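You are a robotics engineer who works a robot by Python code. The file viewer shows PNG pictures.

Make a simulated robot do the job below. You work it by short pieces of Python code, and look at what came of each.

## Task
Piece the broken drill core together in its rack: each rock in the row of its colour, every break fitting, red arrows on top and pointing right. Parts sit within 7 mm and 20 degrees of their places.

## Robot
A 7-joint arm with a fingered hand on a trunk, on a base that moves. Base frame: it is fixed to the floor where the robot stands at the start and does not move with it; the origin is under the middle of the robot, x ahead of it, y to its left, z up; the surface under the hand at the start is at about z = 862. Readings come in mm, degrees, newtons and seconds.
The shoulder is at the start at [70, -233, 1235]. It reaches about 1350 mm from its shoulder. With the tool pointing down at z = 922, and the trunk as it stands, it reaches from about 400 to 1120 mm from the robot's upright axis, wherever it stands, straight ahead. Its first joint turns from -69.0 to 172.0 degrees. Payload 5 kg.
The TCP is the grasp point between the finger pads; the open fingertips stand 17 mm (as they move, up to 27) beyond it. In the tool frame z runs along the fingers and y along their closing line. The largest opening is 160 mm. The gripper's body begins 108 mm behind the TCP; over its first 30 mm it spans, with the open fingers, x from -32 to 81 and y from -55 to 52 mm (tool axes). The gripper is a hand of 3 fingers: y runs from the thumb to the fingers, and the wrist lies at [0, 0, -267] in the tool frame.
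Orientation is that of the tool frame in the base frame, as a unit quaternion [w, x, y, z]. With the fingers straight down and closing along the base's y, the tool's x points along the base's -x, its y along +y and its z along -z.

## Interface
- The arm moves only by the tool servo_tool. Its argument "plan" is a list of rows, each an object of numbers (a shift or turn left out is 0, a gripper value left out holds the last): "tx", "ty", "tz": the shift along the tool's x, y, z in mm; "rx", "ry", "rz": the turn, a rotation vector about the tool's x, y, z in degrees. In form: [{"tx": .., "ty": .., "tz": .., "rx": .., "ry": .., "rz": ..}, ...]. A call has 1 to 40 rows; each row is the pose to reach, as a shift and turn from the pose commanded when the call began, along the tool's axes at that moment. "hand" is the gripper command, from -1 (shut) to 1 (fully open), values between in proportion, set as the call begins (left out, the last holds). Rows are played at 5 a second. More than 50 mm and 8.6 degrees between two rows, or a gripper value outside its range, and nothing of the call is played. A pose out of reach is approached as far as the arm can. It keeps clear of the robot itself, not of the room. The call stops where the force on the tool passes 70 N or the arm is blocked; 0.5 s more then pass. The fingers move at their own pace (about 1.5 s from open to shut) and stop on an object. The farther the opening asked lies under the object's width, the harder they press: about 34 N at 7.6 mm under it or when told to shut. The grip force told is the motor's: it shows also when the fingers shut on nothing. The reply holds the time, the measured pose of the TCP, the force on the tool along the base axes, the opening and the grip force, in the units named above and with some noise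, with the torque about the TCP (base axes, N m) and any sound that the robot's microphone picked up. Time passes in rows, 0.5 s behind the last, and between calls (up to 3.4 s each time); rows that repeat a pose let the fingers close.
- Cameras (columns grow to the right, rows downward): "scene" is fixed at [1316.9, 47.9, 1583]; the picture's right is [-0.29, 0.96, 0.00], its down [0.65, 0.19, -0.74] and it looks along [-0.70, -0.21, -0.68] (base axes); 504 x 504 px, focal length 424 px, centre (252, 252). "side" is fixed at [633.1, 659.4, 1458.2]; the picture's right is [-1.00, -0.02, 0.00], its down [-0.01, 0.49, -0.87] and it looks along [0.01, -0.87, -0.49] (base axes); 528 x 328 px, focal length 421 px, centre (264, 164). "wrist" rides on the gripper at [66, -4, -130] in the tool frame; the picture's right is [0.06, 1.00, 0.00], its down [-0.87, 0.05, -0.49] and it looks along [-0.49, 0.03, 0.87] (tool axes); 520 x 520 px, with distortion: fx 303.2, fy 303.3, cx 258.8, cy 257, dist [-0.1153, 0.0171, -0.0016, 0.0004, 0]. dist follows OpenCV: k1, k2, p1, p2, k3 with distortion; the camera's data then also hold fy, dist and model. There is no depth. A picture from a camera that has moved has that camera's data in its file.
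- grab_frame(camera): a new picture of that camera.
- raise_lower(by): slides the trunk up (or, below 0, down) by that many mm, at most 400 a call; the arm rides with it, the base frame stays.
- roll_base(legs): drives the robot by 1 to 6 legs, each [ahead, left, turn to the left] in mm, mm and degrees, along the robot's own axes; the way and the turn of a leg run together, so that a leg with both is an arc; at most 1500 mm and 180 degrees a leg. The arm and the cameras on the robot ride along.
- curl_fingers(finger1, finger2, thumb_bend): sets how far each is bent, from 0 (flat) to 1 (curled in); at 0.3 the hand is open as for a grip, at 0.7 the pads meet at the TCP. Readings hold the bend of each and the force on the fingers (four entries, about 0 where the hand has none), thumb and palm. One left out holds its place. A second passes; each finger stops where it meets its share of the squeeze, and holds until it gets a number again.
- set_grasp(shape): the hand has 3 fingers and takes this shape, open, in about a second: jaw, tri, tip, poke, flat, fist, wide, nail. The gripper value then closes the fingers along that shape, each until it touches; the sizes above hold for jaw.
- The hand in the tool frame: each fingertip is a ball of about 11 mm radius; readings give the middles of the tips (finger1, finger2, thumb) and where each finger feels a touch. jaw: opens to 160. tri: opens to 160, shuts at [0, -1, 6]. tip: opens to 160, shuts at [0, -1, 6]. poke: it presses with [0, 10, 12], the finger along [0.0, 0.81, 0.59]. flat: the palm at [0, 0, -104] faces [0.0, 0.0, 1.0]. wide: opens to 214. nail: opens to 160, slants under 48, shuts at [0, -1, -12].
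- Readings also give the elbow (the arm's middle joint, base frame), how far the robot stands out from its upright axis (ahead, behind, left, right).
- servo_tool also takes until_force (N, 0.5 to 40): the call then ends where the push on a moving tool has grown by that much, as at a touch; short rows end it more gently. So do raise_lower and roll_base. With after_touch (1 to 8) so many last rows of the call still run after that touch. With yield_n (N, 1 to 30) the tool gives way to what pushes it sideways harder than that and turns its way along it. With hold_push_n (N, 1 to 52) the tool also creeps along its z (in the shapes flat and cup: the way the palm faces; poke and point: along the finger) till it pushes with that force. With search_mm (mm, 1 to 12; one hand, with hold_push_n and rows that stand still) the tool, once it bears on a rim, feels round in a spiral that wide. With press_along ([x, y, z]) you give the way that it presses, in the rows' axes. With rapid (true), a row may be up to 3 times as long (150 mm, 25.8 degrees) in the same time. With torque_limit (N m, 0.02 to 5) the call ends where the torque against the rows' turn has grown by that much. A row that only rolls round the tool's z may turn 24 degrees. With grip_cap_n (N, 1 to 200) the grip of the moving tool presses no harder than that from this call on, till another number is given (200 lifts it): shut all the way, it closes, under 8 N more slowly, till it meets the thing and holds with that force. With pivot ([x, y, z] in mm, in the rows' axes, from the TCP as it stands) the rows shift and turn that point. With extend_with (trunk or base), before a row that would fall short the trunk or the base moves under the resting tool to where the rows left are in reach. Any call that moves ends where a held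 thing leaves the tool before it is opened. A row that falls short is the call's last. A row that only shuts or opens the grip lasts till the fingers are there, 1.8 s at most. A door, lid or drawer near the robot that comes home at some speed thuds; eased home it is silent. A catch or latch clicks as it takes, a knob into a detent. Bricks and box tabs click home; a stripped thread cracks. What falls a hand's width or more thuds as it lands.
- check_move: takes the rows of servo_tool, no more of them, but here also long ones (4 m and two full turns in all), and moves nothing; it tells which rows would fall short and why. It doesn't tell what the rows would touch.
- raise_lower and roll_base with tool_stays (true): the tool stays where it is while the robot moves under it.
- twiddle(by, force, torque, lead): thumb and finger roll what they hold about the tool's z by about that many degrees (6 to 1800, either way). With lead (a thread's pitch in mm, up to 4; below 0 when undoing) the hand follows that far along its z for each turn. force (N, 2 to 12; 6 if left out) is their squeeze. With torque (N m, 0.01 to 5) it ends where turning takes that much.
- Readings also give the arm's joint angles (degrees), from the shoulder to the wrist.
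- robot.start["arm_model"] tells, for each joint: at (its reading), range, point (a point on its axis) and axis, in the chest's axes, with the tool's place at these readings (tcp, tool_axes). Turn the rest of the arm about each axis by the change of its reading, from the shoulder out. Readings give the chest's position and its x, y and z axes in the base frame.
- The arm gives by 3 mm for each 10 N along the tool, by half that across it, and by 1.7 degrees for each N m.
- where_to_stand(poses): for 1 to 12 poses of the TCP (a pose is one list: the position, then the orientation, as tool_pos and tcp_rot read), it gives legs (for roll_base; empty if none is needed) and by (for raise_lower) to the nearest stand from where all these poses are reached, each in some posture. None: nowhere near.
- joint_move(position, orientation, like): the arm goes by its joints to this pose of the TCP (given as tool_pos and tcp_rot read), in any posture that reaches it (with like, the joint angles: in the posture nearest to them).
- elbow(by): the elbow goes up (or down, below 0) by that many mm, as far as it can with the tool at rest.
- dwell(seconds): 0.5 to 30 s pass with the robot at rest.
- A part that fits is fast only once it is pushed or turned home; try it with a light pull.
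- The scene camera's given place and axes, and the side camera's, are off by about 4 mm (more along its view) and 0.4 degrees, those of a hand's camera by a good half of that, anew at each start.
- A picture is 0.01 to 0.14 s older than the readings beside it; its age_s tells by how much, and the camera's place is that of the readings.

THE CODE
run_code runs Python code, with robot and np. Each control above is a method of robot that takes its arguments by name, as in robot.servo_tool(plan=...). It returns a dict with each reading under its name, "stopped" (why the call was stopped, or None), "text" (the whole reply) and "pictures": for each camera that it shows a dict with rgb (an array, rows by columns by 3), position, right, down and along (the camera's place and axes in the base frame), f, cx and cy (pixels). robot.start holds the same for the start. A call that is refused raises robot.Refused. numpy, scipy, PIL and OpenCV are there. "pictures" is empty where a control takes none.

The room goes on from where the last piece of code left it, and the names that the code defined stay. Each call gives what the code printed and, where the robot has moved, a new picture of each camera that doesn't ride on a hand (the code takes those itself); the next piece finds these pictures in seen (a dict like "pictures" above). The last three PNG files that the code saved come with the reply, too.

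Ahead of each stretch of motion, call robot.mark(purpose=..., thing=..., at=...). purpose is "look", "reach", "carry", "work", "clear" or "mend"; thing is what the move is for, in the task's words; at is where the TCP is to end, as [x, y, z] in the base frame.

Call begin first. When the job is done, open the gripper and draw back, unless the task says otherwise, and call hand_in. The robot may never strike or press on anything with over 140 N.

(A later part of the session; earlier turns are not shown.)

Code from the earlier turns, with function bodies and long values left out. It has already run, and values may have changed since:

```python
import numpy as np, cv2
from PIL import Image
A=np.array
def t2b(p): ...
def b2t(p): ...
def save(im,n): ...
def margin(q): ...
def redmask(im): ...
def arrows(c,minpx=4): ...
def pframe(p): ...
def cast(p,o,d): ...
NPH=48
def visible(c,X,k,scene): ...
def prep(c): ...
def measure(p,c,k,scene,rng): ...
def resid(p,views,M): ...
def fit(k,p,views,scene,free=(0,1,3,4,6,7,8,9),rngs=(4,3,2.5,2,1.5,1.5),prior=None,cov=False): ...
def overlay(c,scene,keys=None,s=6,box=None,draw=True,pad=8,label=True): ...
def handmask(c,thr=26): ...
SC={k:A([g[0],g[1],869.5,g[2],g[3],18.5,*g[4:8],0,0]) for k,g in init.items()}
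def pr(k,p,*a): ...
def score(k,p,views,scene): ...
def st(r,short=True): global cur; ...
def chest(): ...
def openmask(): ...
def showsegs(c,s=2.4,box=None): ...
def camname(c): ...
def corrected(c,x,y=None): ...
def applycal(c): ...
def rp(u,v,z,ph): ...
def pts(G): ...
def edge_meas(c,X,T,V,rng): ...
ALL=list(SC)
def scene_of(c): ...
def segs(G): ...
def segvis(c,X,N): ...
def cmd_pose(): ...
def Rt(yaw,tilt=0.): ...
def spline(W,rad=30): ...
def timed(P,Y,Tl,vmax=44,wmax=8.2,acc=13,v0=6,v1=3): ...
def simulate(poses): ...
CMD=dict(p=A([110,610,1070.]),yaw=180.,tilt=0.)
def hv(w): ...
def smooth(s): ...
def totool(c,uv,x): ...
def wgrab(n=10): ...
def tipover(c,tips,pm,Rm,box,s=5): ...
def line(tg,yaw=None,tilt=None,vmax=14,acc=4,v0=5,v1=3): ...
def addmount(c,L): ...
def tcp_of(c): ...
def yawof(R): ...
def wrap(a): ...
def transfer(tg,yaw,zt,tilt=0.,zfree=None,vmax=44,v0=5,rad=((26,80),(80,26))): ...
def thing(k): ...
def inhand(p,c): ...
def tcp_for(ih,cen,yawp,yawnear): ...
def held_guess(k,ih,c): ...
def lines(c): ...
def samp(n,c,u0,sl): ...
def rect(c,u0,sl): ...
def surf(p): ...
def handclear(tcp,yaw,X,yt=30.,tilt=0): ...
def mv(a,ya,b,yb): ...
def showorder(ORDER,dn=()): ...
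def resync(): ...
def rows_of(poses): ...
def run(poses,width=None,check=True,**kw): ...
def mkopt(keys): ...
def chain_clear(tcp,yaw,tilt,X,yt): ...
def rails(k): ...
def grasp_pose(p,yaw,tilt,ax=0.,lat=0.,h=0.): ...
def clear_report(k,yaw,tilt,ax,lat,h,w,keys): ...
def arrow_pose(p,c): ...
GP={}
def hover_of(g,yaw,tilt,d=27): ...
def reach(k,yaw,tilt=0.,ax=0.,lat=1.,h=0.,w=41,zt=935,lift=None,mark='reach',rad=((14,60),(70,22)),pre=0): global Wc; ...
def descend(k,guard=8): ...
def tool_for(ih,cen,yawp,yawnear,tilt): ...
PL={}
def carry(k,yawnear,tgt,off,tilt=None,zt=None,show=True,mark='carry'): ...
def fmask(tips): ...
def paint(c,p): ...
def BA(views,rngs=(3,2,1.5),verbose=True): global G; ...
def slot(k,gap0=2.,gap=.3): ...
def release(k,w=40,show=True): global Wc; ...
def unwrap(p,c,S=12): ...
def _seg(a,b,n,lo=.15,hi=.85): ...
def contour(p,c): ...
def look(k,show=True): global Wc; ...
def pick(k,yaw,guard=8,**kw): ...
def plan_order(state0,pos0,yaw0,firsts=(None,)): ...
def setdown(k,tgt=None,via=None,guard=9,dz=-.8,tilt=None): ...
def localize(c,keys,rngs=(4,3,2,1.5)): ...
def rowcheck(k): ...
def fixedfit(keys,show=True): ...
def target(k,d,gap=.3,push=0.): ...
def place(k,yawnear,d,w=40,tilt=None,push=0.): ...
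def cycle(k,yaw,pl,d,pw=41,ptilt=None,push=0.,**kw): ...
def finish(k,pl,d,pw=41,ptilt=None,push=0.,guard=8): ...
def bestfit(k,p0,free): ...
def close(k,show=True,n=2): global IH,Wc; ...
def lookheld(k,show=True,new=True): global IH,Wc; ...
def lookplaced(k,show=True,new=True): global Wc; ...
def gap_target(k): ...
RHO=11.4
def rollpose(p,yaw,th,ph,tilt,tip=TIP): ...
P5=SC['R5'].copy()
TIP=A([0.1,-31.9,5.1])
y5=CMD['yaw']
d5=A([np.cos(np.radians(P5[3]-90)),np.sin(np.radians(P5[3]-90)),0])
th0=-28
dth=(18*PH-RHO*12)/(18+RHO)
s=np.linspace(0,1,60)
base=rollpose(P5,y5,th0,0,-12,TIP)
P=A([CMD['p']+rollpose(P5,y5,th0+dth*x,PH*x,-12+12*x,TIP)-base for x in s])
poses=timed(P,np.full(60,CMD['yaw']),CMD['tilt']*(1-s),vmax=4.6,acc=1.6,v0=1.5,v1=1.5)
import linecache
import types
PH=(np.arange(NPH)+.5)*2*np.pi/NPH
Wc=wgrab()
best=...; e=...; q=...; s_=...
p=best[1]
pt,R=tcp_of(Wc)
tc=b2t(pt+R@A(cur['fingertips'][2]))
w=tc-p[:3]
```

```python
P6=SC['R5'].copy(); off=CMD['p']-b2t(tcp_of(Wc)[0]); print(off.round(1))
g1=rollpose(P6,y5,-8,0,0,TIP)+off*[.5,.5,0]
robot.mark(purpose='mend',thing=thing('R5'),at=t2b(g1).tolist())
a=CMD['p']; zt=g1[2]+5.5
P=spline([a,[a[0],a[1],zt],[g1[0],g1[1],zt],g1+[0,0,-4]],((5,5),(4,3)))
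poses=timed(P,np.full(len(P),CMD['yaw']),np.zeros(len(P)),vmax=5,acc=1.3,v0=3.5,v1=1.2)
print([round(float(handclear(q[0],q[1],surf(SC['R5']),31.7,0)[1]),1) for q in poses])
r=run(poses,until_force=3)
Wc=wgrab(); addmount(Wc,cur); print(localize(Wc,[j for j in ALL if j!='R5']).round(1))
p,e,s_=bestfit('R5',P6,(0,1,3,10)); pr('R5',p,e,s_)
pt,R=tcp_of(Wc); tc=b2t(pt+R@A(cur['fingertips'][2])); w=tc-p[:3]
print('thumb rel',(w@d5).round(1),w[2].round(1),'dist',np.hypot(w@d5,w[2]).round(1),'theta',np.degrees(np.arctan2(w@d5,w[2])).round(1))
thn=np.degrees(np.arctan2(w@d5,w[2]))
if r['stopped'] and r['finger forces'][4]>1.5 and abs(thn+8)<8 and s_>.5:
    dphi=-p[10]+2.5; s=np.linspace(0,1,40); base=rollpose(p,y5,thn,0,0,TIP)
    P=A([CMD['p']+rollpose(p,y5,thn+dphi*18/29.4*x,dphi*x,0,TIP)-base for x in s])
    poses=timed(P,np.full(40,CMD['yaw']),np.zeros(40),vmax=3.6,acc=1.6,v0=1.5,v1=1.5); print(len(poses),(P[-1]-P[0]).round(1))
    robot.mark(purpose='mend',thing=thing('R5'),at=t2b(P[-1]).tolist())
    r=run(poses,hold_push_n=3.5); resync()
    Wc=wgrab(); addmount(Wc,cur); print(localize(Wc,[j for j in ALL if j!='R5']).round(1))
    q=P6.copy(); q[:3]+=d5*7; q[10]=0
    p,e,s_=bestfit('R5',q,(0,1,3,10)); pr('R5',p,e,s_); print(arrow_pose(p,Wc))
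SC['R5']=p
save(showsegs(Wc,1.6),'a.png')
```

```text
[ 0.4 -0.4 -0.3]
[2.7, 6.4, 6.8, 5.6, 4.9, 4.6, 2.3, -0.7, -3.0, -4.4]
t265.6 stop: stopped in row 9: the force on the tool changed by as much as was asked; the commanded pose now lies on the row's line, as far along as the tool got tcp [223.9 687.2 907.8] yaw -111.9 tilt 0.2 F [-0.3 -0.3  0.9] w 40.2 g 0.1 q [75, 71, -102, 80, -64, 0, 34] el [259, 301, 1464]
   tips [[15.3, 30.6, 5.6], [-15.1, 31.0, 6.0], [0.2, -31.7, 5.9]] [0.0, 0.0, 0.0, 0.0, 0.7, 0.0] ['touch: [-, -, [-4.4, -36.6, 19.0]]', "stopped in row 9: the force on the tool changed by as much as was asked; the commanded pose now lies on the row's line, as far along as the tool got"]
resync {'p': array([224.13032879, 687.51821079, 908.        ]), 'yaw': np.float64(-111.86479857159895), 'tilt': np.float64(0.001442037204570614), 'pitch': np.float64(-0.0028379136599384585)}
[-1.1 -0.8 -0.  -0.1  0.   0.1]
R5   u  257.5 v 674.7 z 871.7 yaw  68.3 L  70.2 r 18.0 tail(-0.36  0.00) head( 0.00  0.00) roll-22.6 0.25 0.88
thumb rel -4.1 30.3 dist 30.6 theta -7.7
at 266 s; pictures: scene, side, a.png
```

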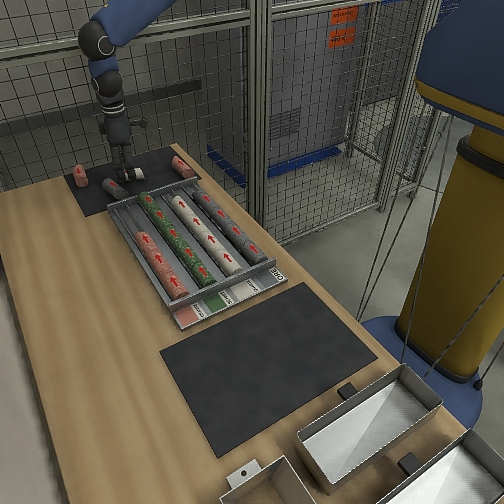

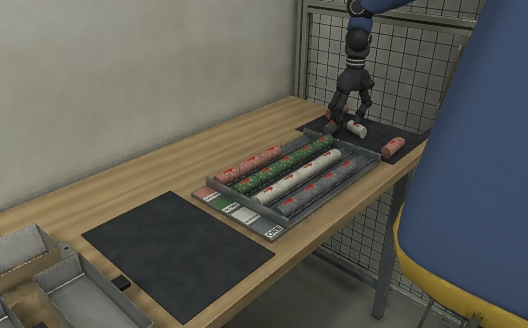

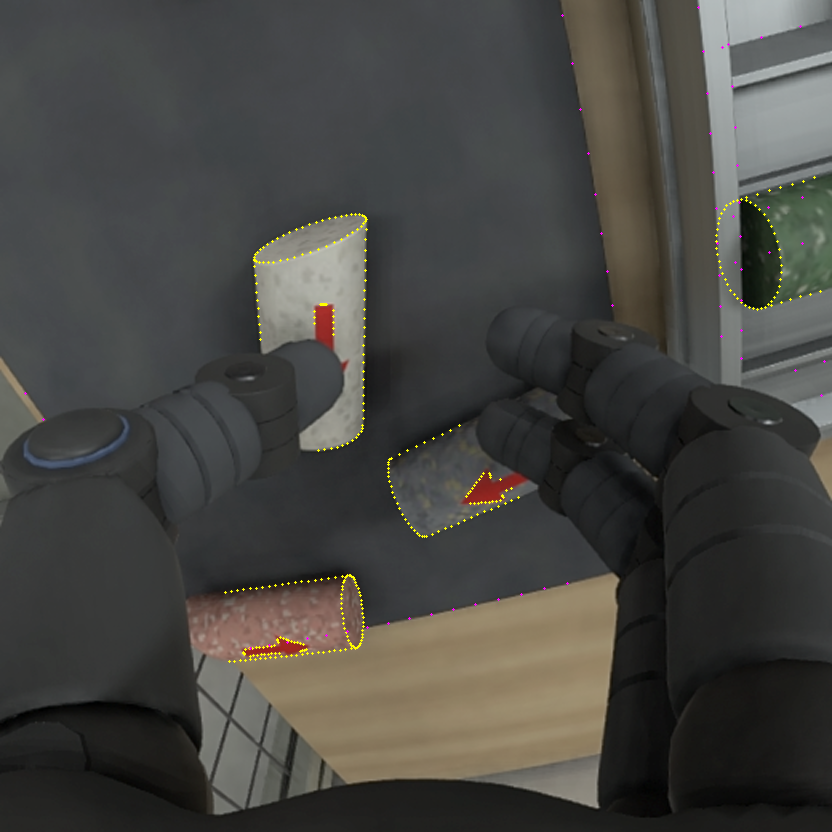

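```python
dphi=25.5; s=np.linspace(0,1,40); base=rollpose(p,y5,thn,0,0,TIP); a=CMD['p']+[0,0,-1.1]
P=A([a+rollpose(p,y5,thn+dphi*18/29.4*x,dphi*x,0,TIP)-base for x in s])
poses=[(a,CMD['yaw'],0)]+timed(P,np.full(40,CMD['yaw']),np.zeros(40),vmax=3.6,acc=1.6,v0=1.5,v1=1.5); print(len(poses),(P[-1]-P[0]).round(1))
robot.mark(purpose='mend',thing=thing('R5'),at=t2b(P[-1]).tolist())
r=run(poses,hold_push_n=3.5); resync()
Wc=wgrab(); addmount(Wc,cur); print(localize(Wc,[j for j in ALL if j!='R5']).round(1))
q=P6.copy(); q[:3]+=d5*7; q[10]=0
p,e,s_=bestfit('R5',q,(0,1,3,10)); pr('R5',p,e,s_); print(arrow_pose(p,Wc))
pt,R=tcp_of(Wc); tc=b2t(pt+R@A(cur['fingertips'][2])); w=tc-p[:3]
print('thumb rel',(w@d5).round(1),w[2].round(1),'dist',np.hypot(w@d5,w[2]).round(1),'theta',np.degrees(np.arctan2(w@d5,w[2])).round(1))
SC['R5']=p
save(showsegs(Wc,1.6),'a.png')
```

```text
7 [14.9 -5.9 -0. ]
t267.4 stop: None tcp [238.  680.7 905.7] yaw -111.7 tilt 0.3 F [-0.1  0.4  0.2] w 41.9 g 0.0 q [75, 72, -102, 79, -63, 0, 32] el [264, 298, 1462]
   tips [[15.3, 30.6, 5.6], [-15.1, 31.0, 6.0], [-0.3, -32.8, 4.8]] [0.1, 0.0, 0.1, 0.0, 0.1, 0.1] []
resync {'p': array([238.97166168, 681.57179692, 906.        ]), 'yaw': np.float64(-111.86907862983577), 'tilt': np.float64(0.0014415990551155079), 'pitch': np.float64(-0.012387243335502809)}
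[-0.2  0.2  0.4 -0.1  0.   0. ]
R5   u  263.9 v 672.0 z 871.7 yaw  68.3 L  70.2 r 18.0 tail(-0.36  0.00) head( 0.00  0.00) roll  0.2 0.23 0.91
{'roll': -2.2, 'x0': -17.5, 'x1': 8.2, 'fwd': False, 'n': 242}
thumb rel 5.8 28.8 dist 29.4 theta 11.4
at 267 s; pictures: scene, side, a.png
```

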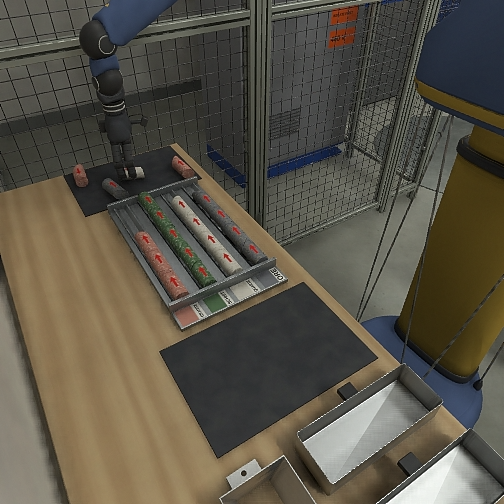

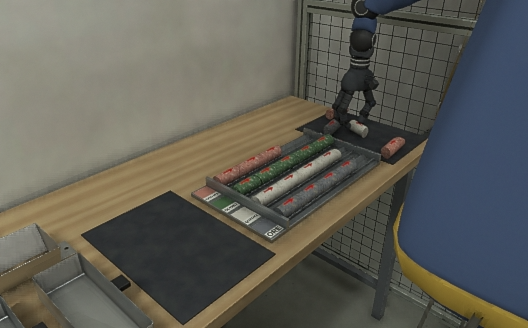

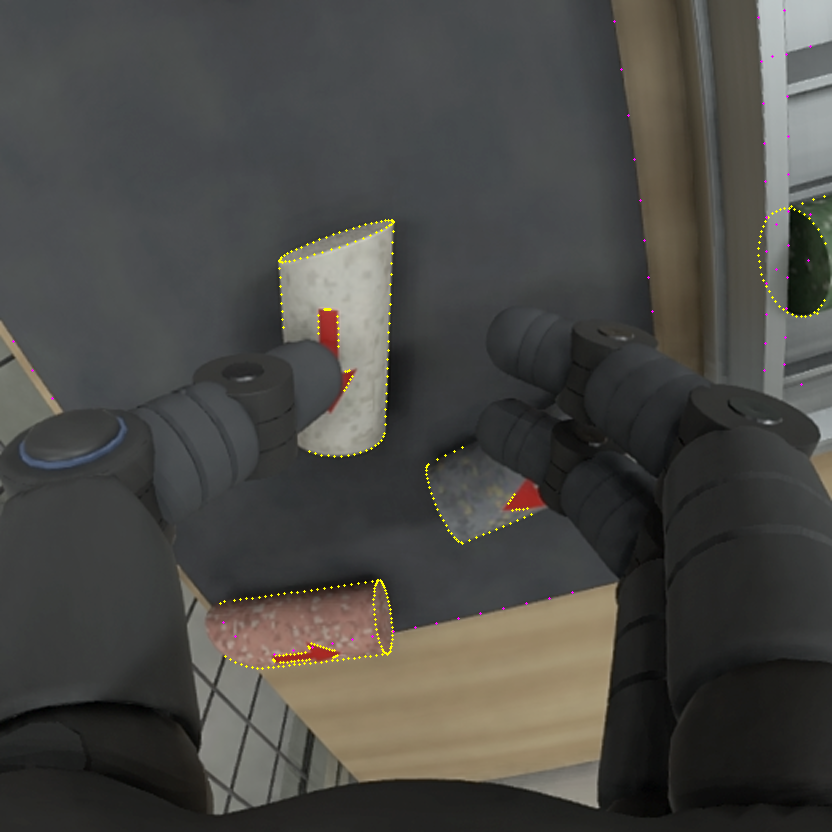

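```python
print(GP['R8'])
k='R5'; SC[k][10]=0; GP[k]=dict(yaw=SC[k][3]-180,tilt=-3,ax=0,lat=.6,h=0,w=41)
print(clear_report(k,GP[k]['yaw'],-3,0,.6,0,41,ALL))
g=grasp_pose(SC[k],GP[k]['yaw'],-3,0,.6,0); hv_=hover_of(g,GP[k]['yaw'],-3,24); a=CMD['p']; zt=a[2]+6
P=spline([a,[a[0],a[1],zt],[hv_[0],hv_[1],zt],hv_],((4,6),(14,9))); s=smooth(np.linspace(0,1,len(P)))
poses=timed(P,CMD['yaw']+(GP[k]['yaw']-CMD['yaw'])*s,-3*s,vmax=10,acc=4,v0=3,v1=3)
print([np.round(handclear(q[0],q[1],surf(SC['R5']),31.7,q[2]),1).tolist() for q in poses])
robot.mark(purpose='reach',thing=thing(k),at=t2b(g).tolist())
run(poses,width=41); ok=look(k)
if ok:
    r=descend(k,8)
    if r['stopped'] or abs(r['ft_force'][2])>5: print('DESCENT RESISTED')
    else: print(close(k))
```

```text
{'yaw': np.float64(-2.86089502495235), 'tilt': -3, 'ax': 0, 'lat': 0.3, 'h': 0.0, 'w': 42}
own f3.9 t1.6  nb f19.3 t73.6  mat 5.9
[[38.4, 3.7], [33.8, 6.8], [27.1, 10.2], [20.0, 13.1], [14.4, 12.2], [12.0, 9.9]]
t269.0 stop: None tcp [264.5 671.1 901.6] yaw -111.6 tilt 3.0 F [ 0.5 -0.4  0.2] w 41.6 g 0.0 q [73, 73, -101, 77, -61, 4, 29] el [273, 282, 1464]
   tips [[15.3, 30.6, 5.6], [-15.1, 31.0, 6.0], [-0.3, -32.8, 4.8]] [0.1, 0.0, 0.0, 0.0, 0.1, 0.0] []
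R5   u  264.2 v 671.6 z 871.7 yaw  68.3 L  70.2 r 18.0 tail(-0.36  0.00) head( 0.00  0.00) roll -0.2 0.23 0.91
  moved [ 0.2 -0.3 -0.  -0.2] dev [-0.2 -0.3  0.9 -0.   0.   0.1] {'roll': -0.0, 'x0': -17.6, 'x1': 16.6, 'fwd': True, 'n': 849}
  neighbours [('R3', 0.74)]
corr [-0.2  0.2  0.7] 0.0
t270.4 stop: None tcp [263.7 671.3 877.4] yaw -111.6 tilt 3.0 F [-0.6  1.1  0.2] w 41.6 g 0.0 q [71, 72, -101, 75, -59, 4, 28] el [268, 285, 1454]
   tips [[15.3, 30.6, 5.6], [-15.1, 31.0, 6.0], [-0.3, -32.8, 4.8]] [0.1, 0.0, 0.0, 0.0, 0.0, 0.0] []
t271.7 stop: None tcp [263.8 671.2 877.2] yaw -111.6 tilt 3.0 F [0.7 0.5 0.1] w 30.0 g 24.6 q [71, 72, -101, 75, -59, 4, 28] el [268, 285, 1454]
   tips [[15.2, 26.3, 6.3], [-15.0, 25.9, 6.1], [0.9, -25.9, 4.6]] [10.4, 12.1, 0.1, 0.0, 22.7, 0.0] ['mean force: [-0.35, -0.24, 0.06]', 'touch: [[15.1, 18.1, 6.0], [-15.3, 18.5, 6.1], [0.7, -17.0, 5.1]]']
R5   u  263.9 v 672.0 z 871.0 yaw  68.1 L  70.2 r 18.0 tail(-0.36  0.00) head( 0.00  0.00) roll -0.5 0.25 0.84
  in hand [-0.1  0.   5.2]
True
at 272 s; pictures: scene, side, a.png, b.png
```

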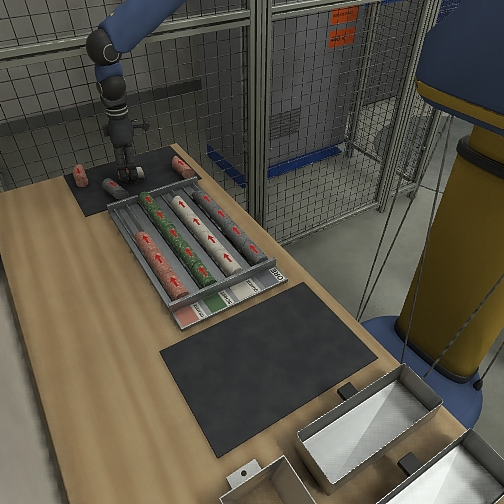

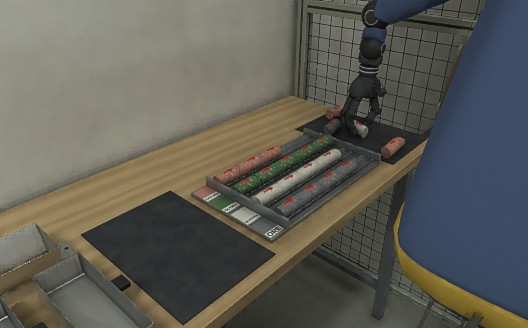

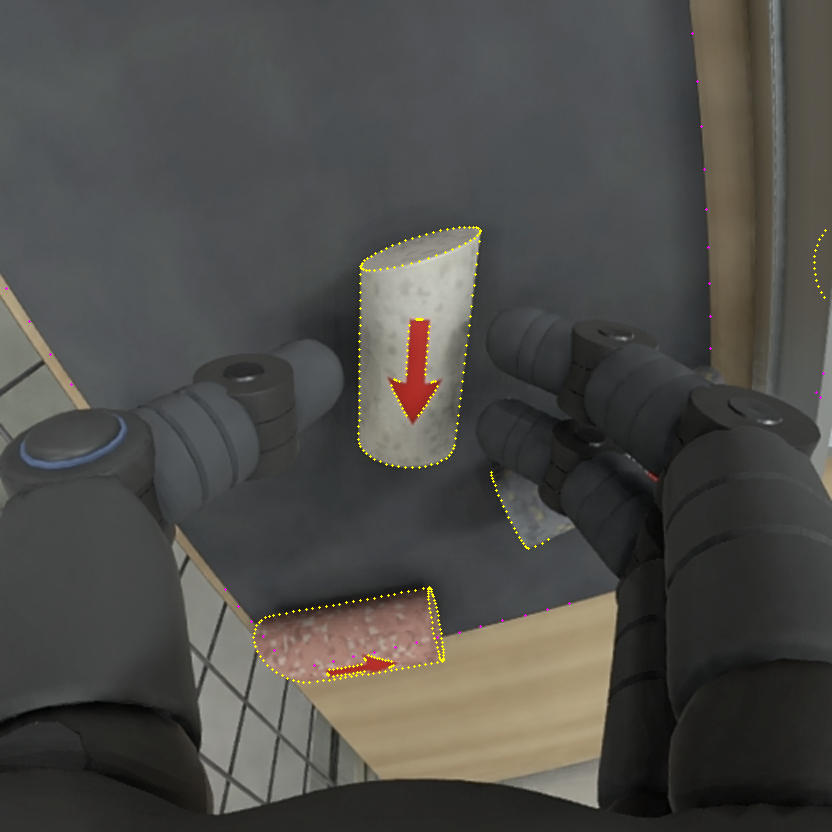

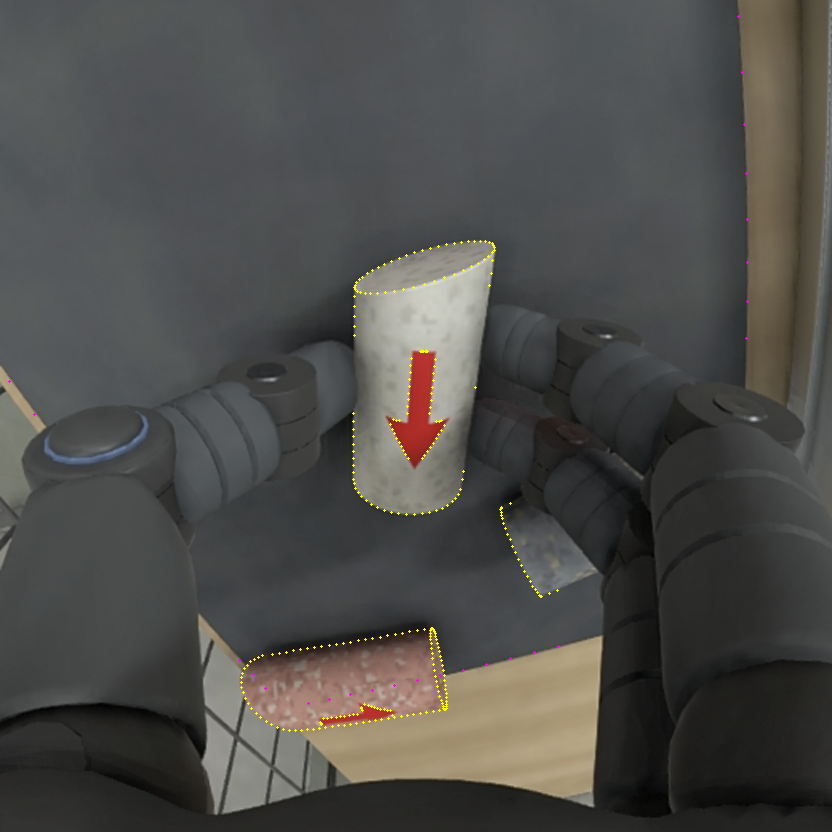

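```python
s5,sl=gap_target('R5'); print(s5[:3].round(1),round(sl,1), target('R5',1)[0][:3].round(1))
print(carry('R5',-180,s5[:3],[0,0,36],zt=938))
```

```text
[ 77.5 618.4 879.4] 6.2 [ 75.1 618.4 879.4]
14 {'q': [69, 75, -96, 104, -64, -13, 119], 'margin': 19, 'elbow_u': 289, 'j7': (28, 119)}
t274.8 stop: None tcp [ 77.1 618.6 920.5] yaw 179.8 tilt 3.1 F [-0.3  0.2 -3. ] w 29.9 g 25.5 q [69, 75, -95, 104, -64, -13, 119] el [275, 268, 1461]
   tips [[15.2, 26.3, 6.3], [-15.0, 25.9, 6.1], [0.9, -25.9, 4.6]] [10.3, 12.1, 0.1, 0.0, 22.4, 0.0] ['touch: [[14.7, 18.2, 5.9], [-14.6, 17.9, 6.3], [0.2, -17.1, 5.0]]']
  dev [ 0.6 -0.9  0.1 -0.  -0.  -0. ] in hand [-0.1  0.1  5.4] was [-0.1  0.   5.2] score 0.77
R5   u   76.6 v 620.2 z 915.2 yaw  -0.3 L  70.2 r 18.0 tail(-0.36  0.00) head( 0.00  0.00) roll -0.7 0.93
  target [ 77.5 618.4 879.4]
  neighbours [('L6', 0.79), ('L9', 0.77), ('L5', 0.8), ('L3', 0.74)]
True
at 275 s; pictures: scene, side, a.png
```

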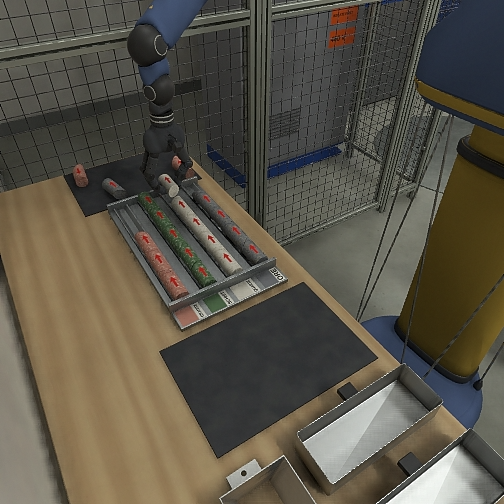

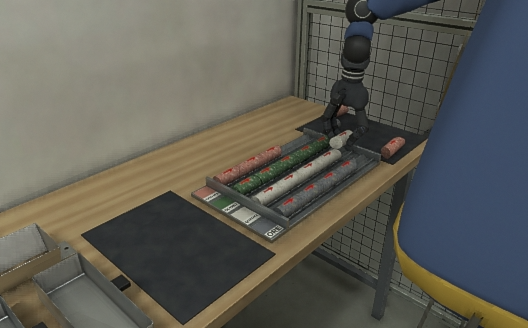

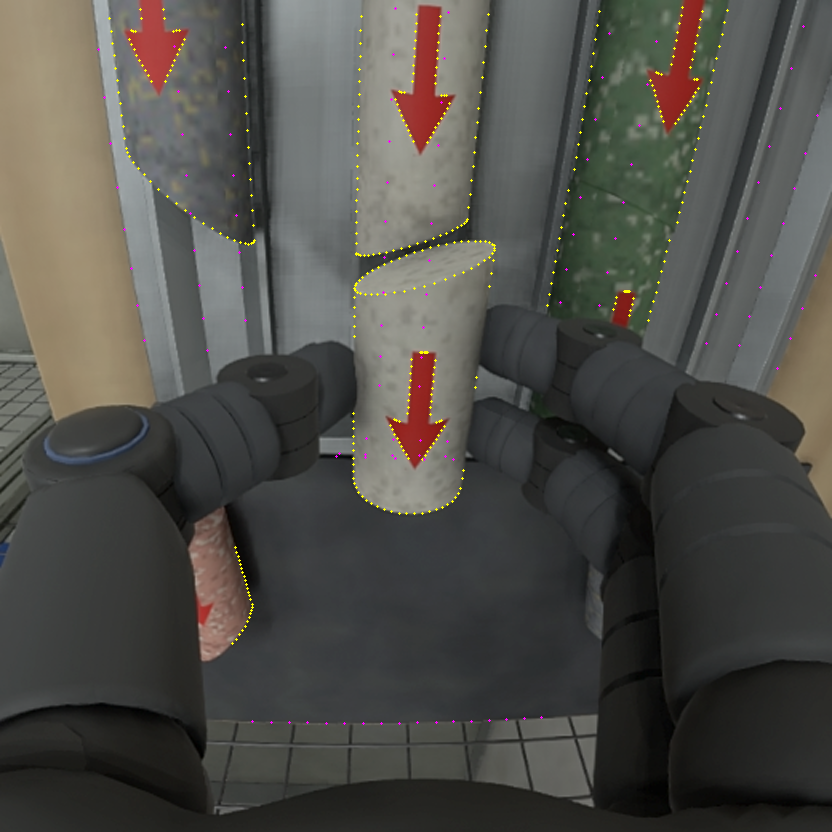

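```python
def lastdown(k,w=40,gap=.5,guard=6):
    s_,sl=gap_target(k); t_=target(k,1,gap=gap)[0][:3]; ex=s_[0]-t_[0]; PL[k]['tgt']=t_; print('slack',round(sl,1),'target',t_.round(1))
    robot.mark(purpose='carry',thing=thing(k),at=t2b(CMD['p']+t_-SC[k][:3]).tolist())
    r=setdown(k,via=[[ex,0,26],[ex*.85,0,4.5],[0,0,2]],guard=guard)
    if not r['stopped'] and r['ft_force'][2]<6 and np.hypot(*r['ft_force'][:2])<7:
        release(k,w); rowcheck(k); return True
    print('RESISTED'); lookheld(k); return False
print(lastdown('R5'))
```

```text
slack 6.2 target [ 74.9 618.4 879.4]
delta [ -1.7  -1.8 -36.6] 0.0
t277.1 stop: None tcp [ 75.9 615.7 885.8] yaw 179.9 tilt 3.1 F [0.1 1.  3.9] w 29.9 g 24.7 q [66, 73, -96, 102, -60, -14, 118] el [271, 274, 1445]
   tips [[15.2, 26.3, 6.3], [-15.0, 25.9, 6.1], [0.5, -26.1, 3.7]] [11.0, 12.9, 0.1, 0.1, 22.6, 0.0] ['touch: [[14.9, 17.6, 6.5], [-15.2, 17.9, 5.9], [-0.4, -17.0, 5.5]]']
t279.2 stop: None tcp [ 76.4 615.8 886.1] yaw 179.9 tilt 3.0 F [ 0.3 -0.5  0.1] w 38.3 g 0.0 q [66, 73, -96, 102, -60, -14, 118] el [271, 274, 1445]
   tips [[14.8, 30.1, 7.3], [-14.4, 30.1, 6.7], [0.3, -32.2, 4.9]] [0.1, 0.1, 0.1, 0.0, 0.1, 0.1] ['mean force: [0.39, -0.01, 0.09]']
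R5   u   76.0 v 617.7 z 878.7 yaw  -0.5 L  70.2 r 18.0 tail(-0.36  0.00) head( 0.00  0.00) roll -0.4 0.2 0.74
  off target [ 1.1 -0.7 -0.7] off slot [ 0.1 -0.7] dev [-0.2  0.6  0.5 -0.   0.1 -0. ]
  nb L3 moved [0.  0.1 1.3] 0.69
  gaps white [ 1.2 -0.3 -0.7  1.6  1.6  4.6]
True
at 279 s; pictures: scene, side, b.png
```

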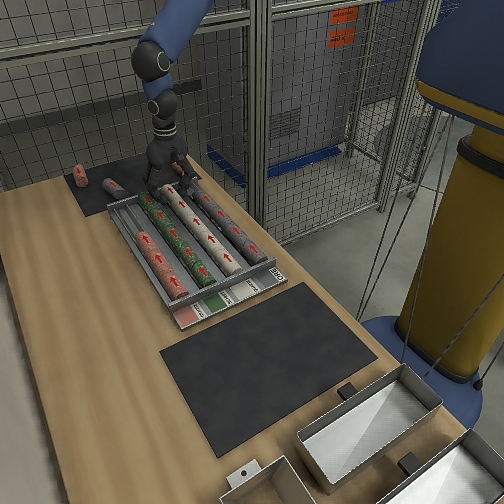

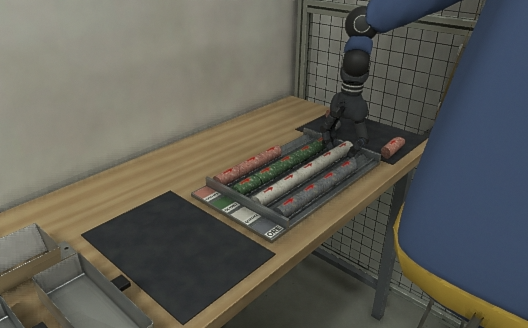

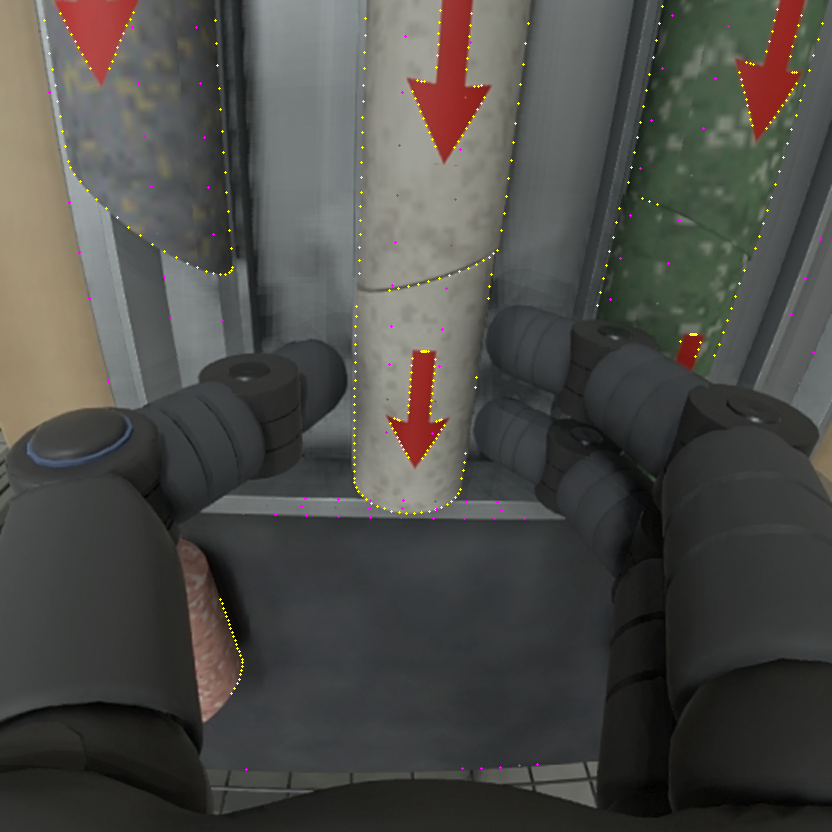

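```python
print(clear_report('R9',-176.1,0,0,.3,0,42,ALL))
ok=cycle('R9',-176.1,-180,1,pw=41,push=0.3,tilt=0,lat=.3,w=42,zt=938,guard=0)
print(ok)
```

```text
own f4.0 t2.3  nb f99.0 t99.0  mat 7.5
===== R9 granite piece 4
9 {'q': [66, 85, -97, 100, -59, -7, 102], 'margin': 19, 'elbow_u': 310, 'j7': (102, 119)}
t281.4 stop: None tcp [209.2 522.5 905.7] yaw -176.1 tilt 0.3 F [ 1.4  0.3 -1. ] w 40.2 g 0.1 q [63, 85, -94, 100, -60, -8, 102] el [304, 170, 1489]
   tips [[14.9, 30.7, 6.5], [-15.4, 30.3, 7.5], [-0.3, -32.7, 5.4]] [0.0, 0.1, 0.1, 0.1, 0.1, 0.0] []
R9   u  210.7 v 522.7 z 871.7 yaw   3.7 L  89.9 r 18.0 tail( 0.36  0.00) head(-0.84  0.00) roll -0.3 0.25 0.85
  moved [ 0.2 -0.1 -0.2 -0.3] dev [-0.8  0.6  0.6 -0.   0.   0. ] {'roll': -0.3, 'x0': -17.7, 'x1': 16.8, 'fwd': True, 'n': 884}
  neighbours []
corr [ 0.5 -0.5 -1.1] -0.2
t282.7 stop: None tcp [210.  522.5 875.3] yaw -176.1 tilt 0.2 F [ 0.4  0.1 -0.1] w 40.2 g 0.1 q [61, 84, -95, 98, -57, -8, 101] el [302, 183, 1475]
   tips [[14.9, 30.7, 6.5], [-15.4, 30.3, 7.5], [-0.3, -32.7, 5.4]] [0.1, 0.0, 0.0, 0.0, 0.1, 0.0] []
t284.6 stop: None tcp [211.6 523.  875. ] yaw -176.1 tilt 0.1 F [0.7 0.5 0.1] w 28.8 g 25.2 q [61, 84, -95, 98, -57, -8, 101] el [302, 183, 1475]
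   tips [[15.0, 26.1, 6.3], [-15.2, 26.2, 5.6], [-0.2, -26.3, 4.9]] [12.2, 11.3, 0.0, 0.0, 23.5, 0.0] ['mean force: [0.02, -0.01, 0.0]', 'touch: [[14.8, 18.4, 6.1], [-14.8, 17.8, 5.6], [-0.1, -16.7, 4.7]]']
R9   u  210.6 v 523.3 z 872.4 yaw   3.7 L  89.9 r 18.0 tail( 0.36  0.00) head(-0.84  0.00) roll -0.6 0.23 0.76
  in hand [1.  0.1 3. ]
13 {'q': [68, 57, -90, 85, -71, -10, 119], 'margin': 10, 'elbow_u': 312, 'j7': (101, 120)}
t287.5 stop: None tcp [ -1.4 760.4 896.3] yaw -179.9 tilt 0.3 F [-0.2  0.2 -1.5] w 28.7 g 24.8 q [70, 57, -93, 86, -70, -9, 119] el [190, 409, 1413]
   tips [[15.0, 26.1, 6.3], [-15.3, 26.1, 6.5], [-0.2, -26.3, 4.9]] [12.0, 11.3, 0.0, 0.0, 23.2, 0.0] ['touch: [[15.4, 17.3, 6.3], [-14.1, 17.7, 5.7], [0.1, -16.8, 5.3]]']
  dev [ 0.5 -0.2  0.6  0.  -0.   0.1] in hand [1.1 0.  3.1] was [1.  0.1 3. ] score 0.61
R9   u   -1.9 v 759.4 z 892.2 yaw   0.3 L  89.9 r 18.0 tail( 0.36  0.00) head(-0.84  0.00) roll -1.1 0.32
  target [ -7.6 758.8 879.4]
  neighbours [('L6', 0.58), ('L9', 0.66), ('L4', 0.11), ('L1', 0.76)]
delta [ -5.7  -0.6 -13.6] -0.5
t288.8 stop: None tcp [ -7.3 757.2 883. ] yaw 179.7 tilt 0.1 F [ 0.   1.5 -0.9] w 28.7 g 25.0 q [70, 56, -93, 85, -69, -10, 120] el [183, 409, 1408]
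   tips [[15.0, 26.1, 6.3], [-14.7, 26.3, 6.7], [-0.2, -26.3, 4.9]] [12.8, 12.3, 0.0, 0.0, 22.9, 0.0] ['touch: [[14.8, 17.9, 6.7], [-14.9, 18.4, 7.2], [0.2, -16.4, 4.8]]']
t289.9 stop: None tcp [ -7.2 758.4 882.3] yaw 179.7 tilt 0.2 F [-0.3  0.4  0.4] w 39.7 g 0.0 q [70, 56, -93, 85, -69, -10, 120] el [185, 412, 1406]
   tips [[14.9, 31.5, 7.1], [-15.2, 30.8, 7.1], [0.7, -31.7, 4.7]] [0.0, 0.0, 0.0, 0.1, 0.1, 0.1] ['mean force: [-0.11, -0.79, 0.06]']
R9   u   -7.6 v 758.4 z 878.4 yaw  -0.3 L  89.9 r 18.0 tail( 0.36  0.00) head(-0.84  0.00) roll -0.3 0.27 0.8
  off target [-0.  -0.4 -1. ] off slot [ 1.2 -0.4] dev [ 0.4 -0.1 -0.2  0.1 -0.   0.1]
  nb L1 moved [-0.3  0.3  0.4] 0.73
  gaps red [2.1 1.3 0.  0.7 nan nan]
True
at 290 s; pictures: scene, side, a.png, b.png
```

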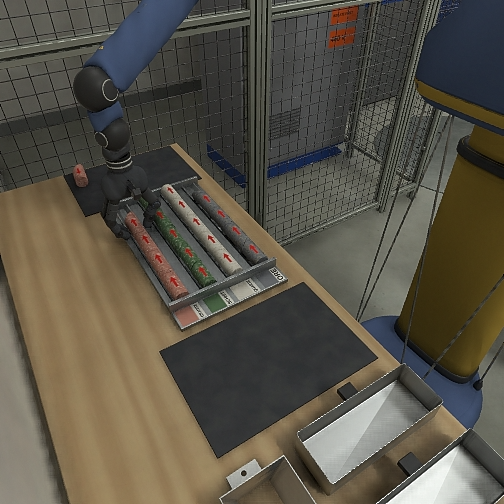

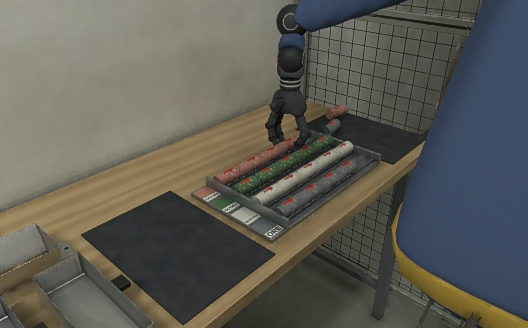

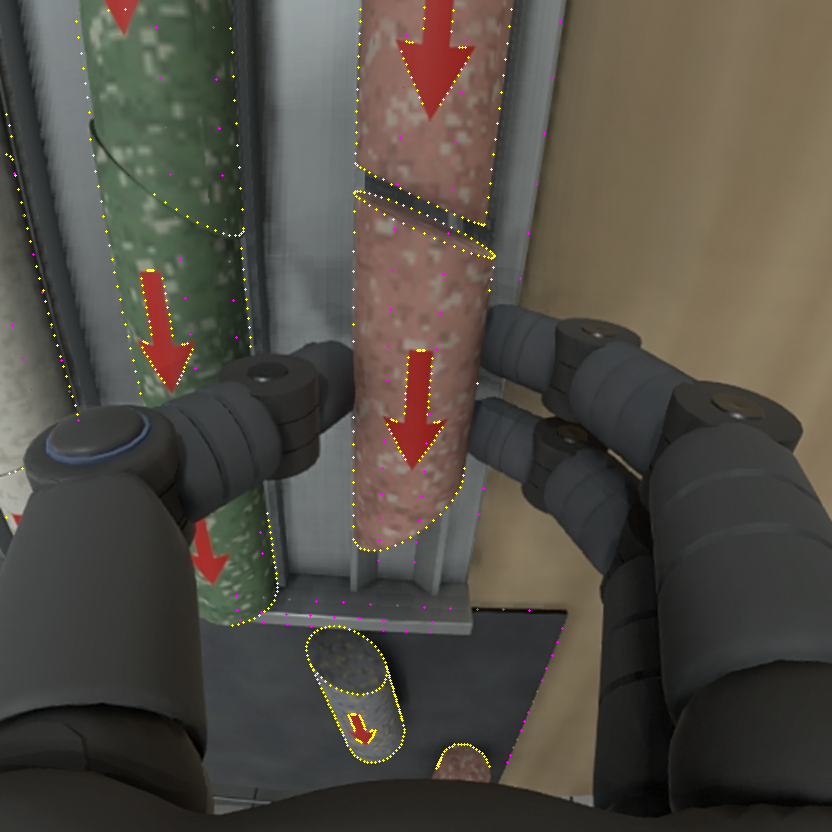

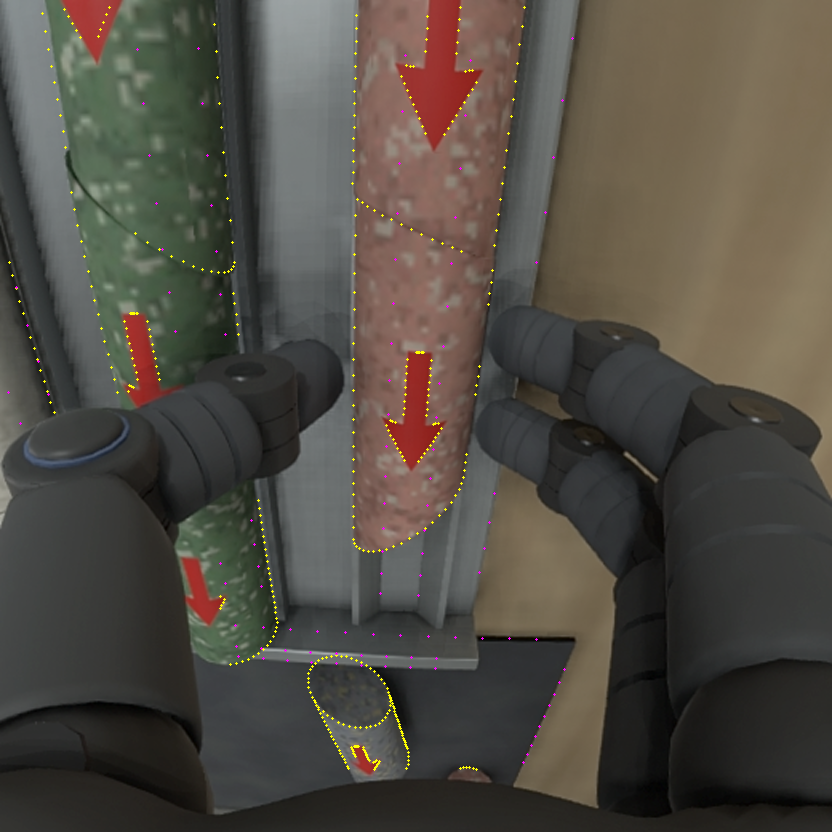

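```python
for j in ['L4','L9','L6']:
    for fr in [(0,1,2,3,10),(0,1,3,10)]:
        p,e,s_=bestfit(j,SC[j],fr); pr(j,p,e,s_)
    print(arrow_pose(p,Wc))
save(np.array(Image.fromarray(Wc['rgb'][0:300,0:220]).resize((880,1200),Image.LANCZOS)),'a.png')
```

```text
L4   u -103.4 v 689.3 z 878.2 yaw  -0.2 L 100.3 r 18.0 tail(-0.84  0.00) head( 0.84  0.00) roll  0.5 0.11 0.87
L4   u -103.1 v 690.8 z 880.2 yaw  -0.9 L 100.3 r 18.0 tail(-0.84  0.00) head( 0.84  0.00) roll  1.1 0.37 0.58
{'roll': 0.5, 'x0': 6.4, 'x1': 16.9, 'fwd': False, 'n': 723}
L9   u  -14.2 v 688.0 z 878.6 yaw   0.3 L  79.6 r 18.0 tail( 0.84  0.00) head( 0.36  0.00) roll  0.3 0.22 0.78
L9   u  -14.6 v 688.5 z 879.7 yaw   0.0 L  79.6 r 18.0 tail( 0.84  0.00) head( 0.36  0.00) roll -0.1 0.23 0.75
{'roll': 0.1, 'x0': -17.5, 'x1': 4.5, 'fwd': False, 'n': 612}
L6   u   69.9 v 687.4 z 877.9 yaw   0.2 L  85.5 r 18.0 tail( 0.36  0.00) head( 0.00  0.00) roll  1.0 0.17 0.8
L6   u   67.7 v 687.9 z 879.3 yaw   0.2 L  85.5 r 18.0 tail( 0.36  0.00) head( 0.00  0.00) roll -0.4 0.22 0.79
{'roll': -20.4, 'x0': 3.1, 'x1': 7.6, 'fwd': False, 'n': 14}
at 290 s; pictures: a.png
```

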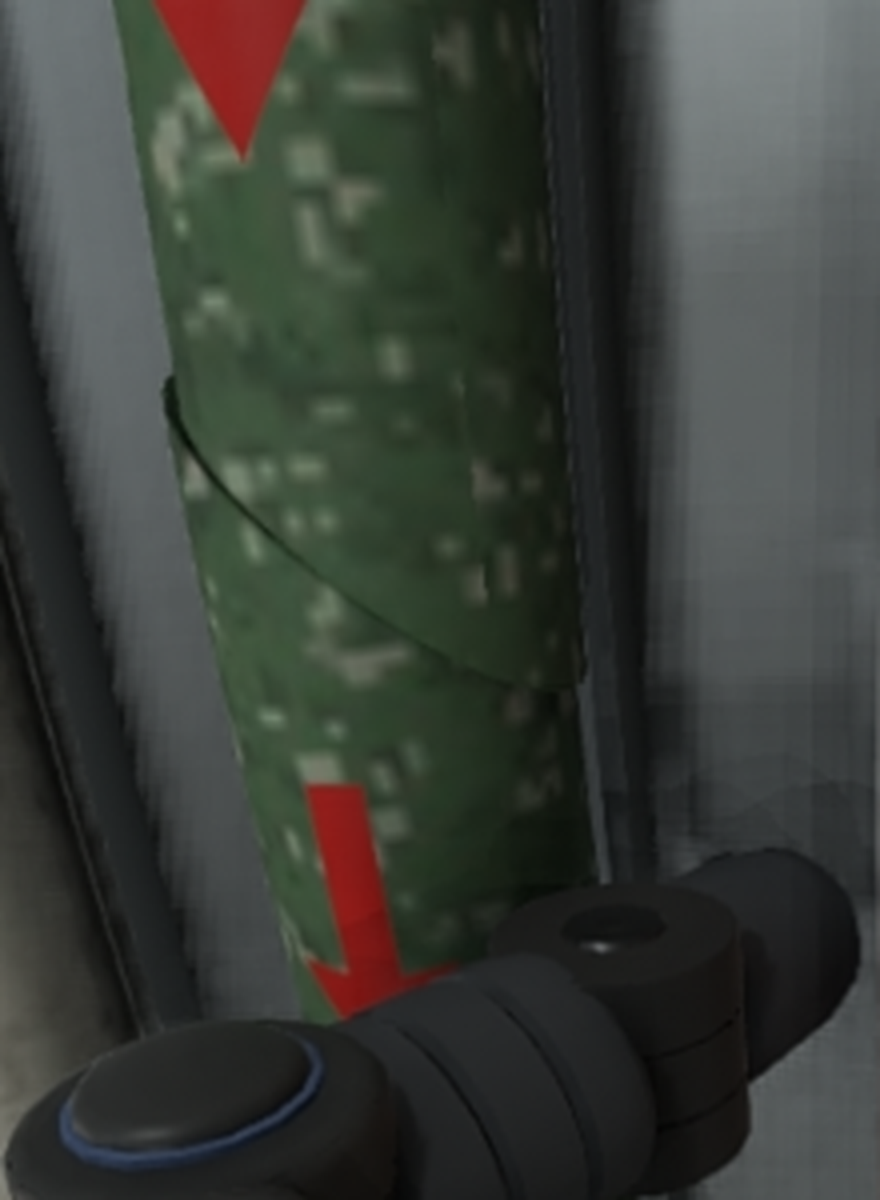

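```python
SC['L4'][:3]=[-103.8,689.4,879.0]
print(clear_report('R2',-185.6,-3,0,.6,0,42,ALL))
ok=pick('R2',-185.6,guard=0,tilt=-3,lat=.6,w=42,zt=938)
print(ok)
if ok:
    s_,sl=gap_target('R2'); t_=target('R2',1,gap=.3)[0][:3]; print(s_[:3].round(1),round(sl,1),t_.round(1))
    print(carry('R2',0,t_,[0,3,36],zt=938))
```

```text
own f4.3 t2.1  nb f99.0 t99.0  mat 5.9
13 {'q': [72, 57, -96, 43, -65, 8, 86], 'margin': 11, 'elbow_u': 224, 'j7': (86, 121)}
t293.6 stop: None tcp [334.7 810.4 904.5] yaw 174.3 tilt 2.9 F [-0.1 -0.8  0.4] w 40.7 g 0.0 q [72, 57, -95, 43, -66, 8, 87] el [190, 408, 1418]
   tips [[14.9, 31.5, 7.1], [-15.2, 30.8, 7.1], [-0.1, -32.8, 5.9]] [0.0, 0.1, 0.0, 0.0, 0.0, 0.0] []
R2   u  335.7 v 810.6 z 871.7 yaw 174.1 L  74.5 r 18.0 tail(-0.84  0.00) head( 0.00  0.00) roll  0.0 0.31 0.74
  moved [ 0.1  0.1 -0.2  0. ] dev [ 0.5  0.5 -1.1 -0.  -0.  -0. ] {'roll': -0.2, 'x0': -17.6, 'x1': 16.6, 'fwd': True, 'n': 884}
  neighbours []
corr [ 0.3 -1.9 -0.9] -0.3
t295.2 stop: None tcp [336.1 808.7 876.2] yaw 174.3 tilt 3.0 F [ 0.3  0.1 -0.3] w 40.7 g 0.0 q [70, 56, -95, 40, -64, 9, 86] el [181, 414, 1405]
   tips [[14.9, 31.5, 7.1], [-15.2, 30.8, 7.1], [-0.1, -32.8, 5.9]] [0.1, 0.0, 0.0, 0.0, 0.1, 0.1] []
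t296.9 stop: None tcp [336.  808.5 876.7] yaw 174.3 tilt 3.0 F [ 0.3 -0.2  0.2] w 29.7 g 24.9 q [70, 56, -95, 41, -64, 8, 86] el [181, 415, 1402]
   tips [[15.2, 24.5, 6.2], [-15.8, 25.4, 6.2], [-0.2, -25.8, 5.5]] [12.3, 11.3, 0.0, 0.0, 23.6, 0.1] ['mean force: [0.18, -0.01, 0.2]', 'touch: [[15.0, 17.7, 6.3], [-14.9, 17.8, 6.0], [0.2, -18.3, 5.1]]']
R2   u  335.6 v 810.1 z 874.1 yaw 174.2 L  74.5 r 18.0 tail(-0.84  0.00) head( 0.00  0.00) roll  0.2 0.21 0.5
  in hand [ 0.1 -0.1  2.7]
True
[ 76.8 758.4 879.4] 3.8 [ 75.2 758.4 879.4]
28 {'q': [89, 56, -121, 81, -62, 5, -62], 'margin': 17, 'elbow_u': 222, 'j7': (-62, 86)}
t303.7 stop: None tcp [ 74.4 761.  916.9] yaw -0.1 tilt 3.0 F [-1.1  0.2 -2.1] w 29.6 g 24.8 q [90, 56, -123, 81, -60, 6, -61] el [184, 433, 1512]
   tips [[15.2, 24.5, 6.2], [-15.8, 25.4, 6.2], [-0.2, -25.8, 5.5]] [12.4, 11.3, 0.0, 0.0, 23.7, 0.0] ['touch: [[15.3, 17.8, 6.4], [-15.7, 18.2, 6.4], [0.3, -18.2, 4.1]]']
  dev [ 0.2 -0.6  0.9 -0.   0.   0.1] in hand [ 0.  -0.1  2.7] was [ 0.1 -0.1  2.7] score 0.72
R2   u   74.3 v 761.0 z 913.7 yaw  -0.1 L  74.5 r 18.0 tail(-0.84  0.00) head( 0.00  0.00) roll  0.2 0.04
  target [ 75.2 758.4 879.4]
  neighbours [('L6', 0.71), ('L9', 0.47), ('R9', 0.65)]
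True
at 304 s; pictures: scene, side, b.png, a.png
```

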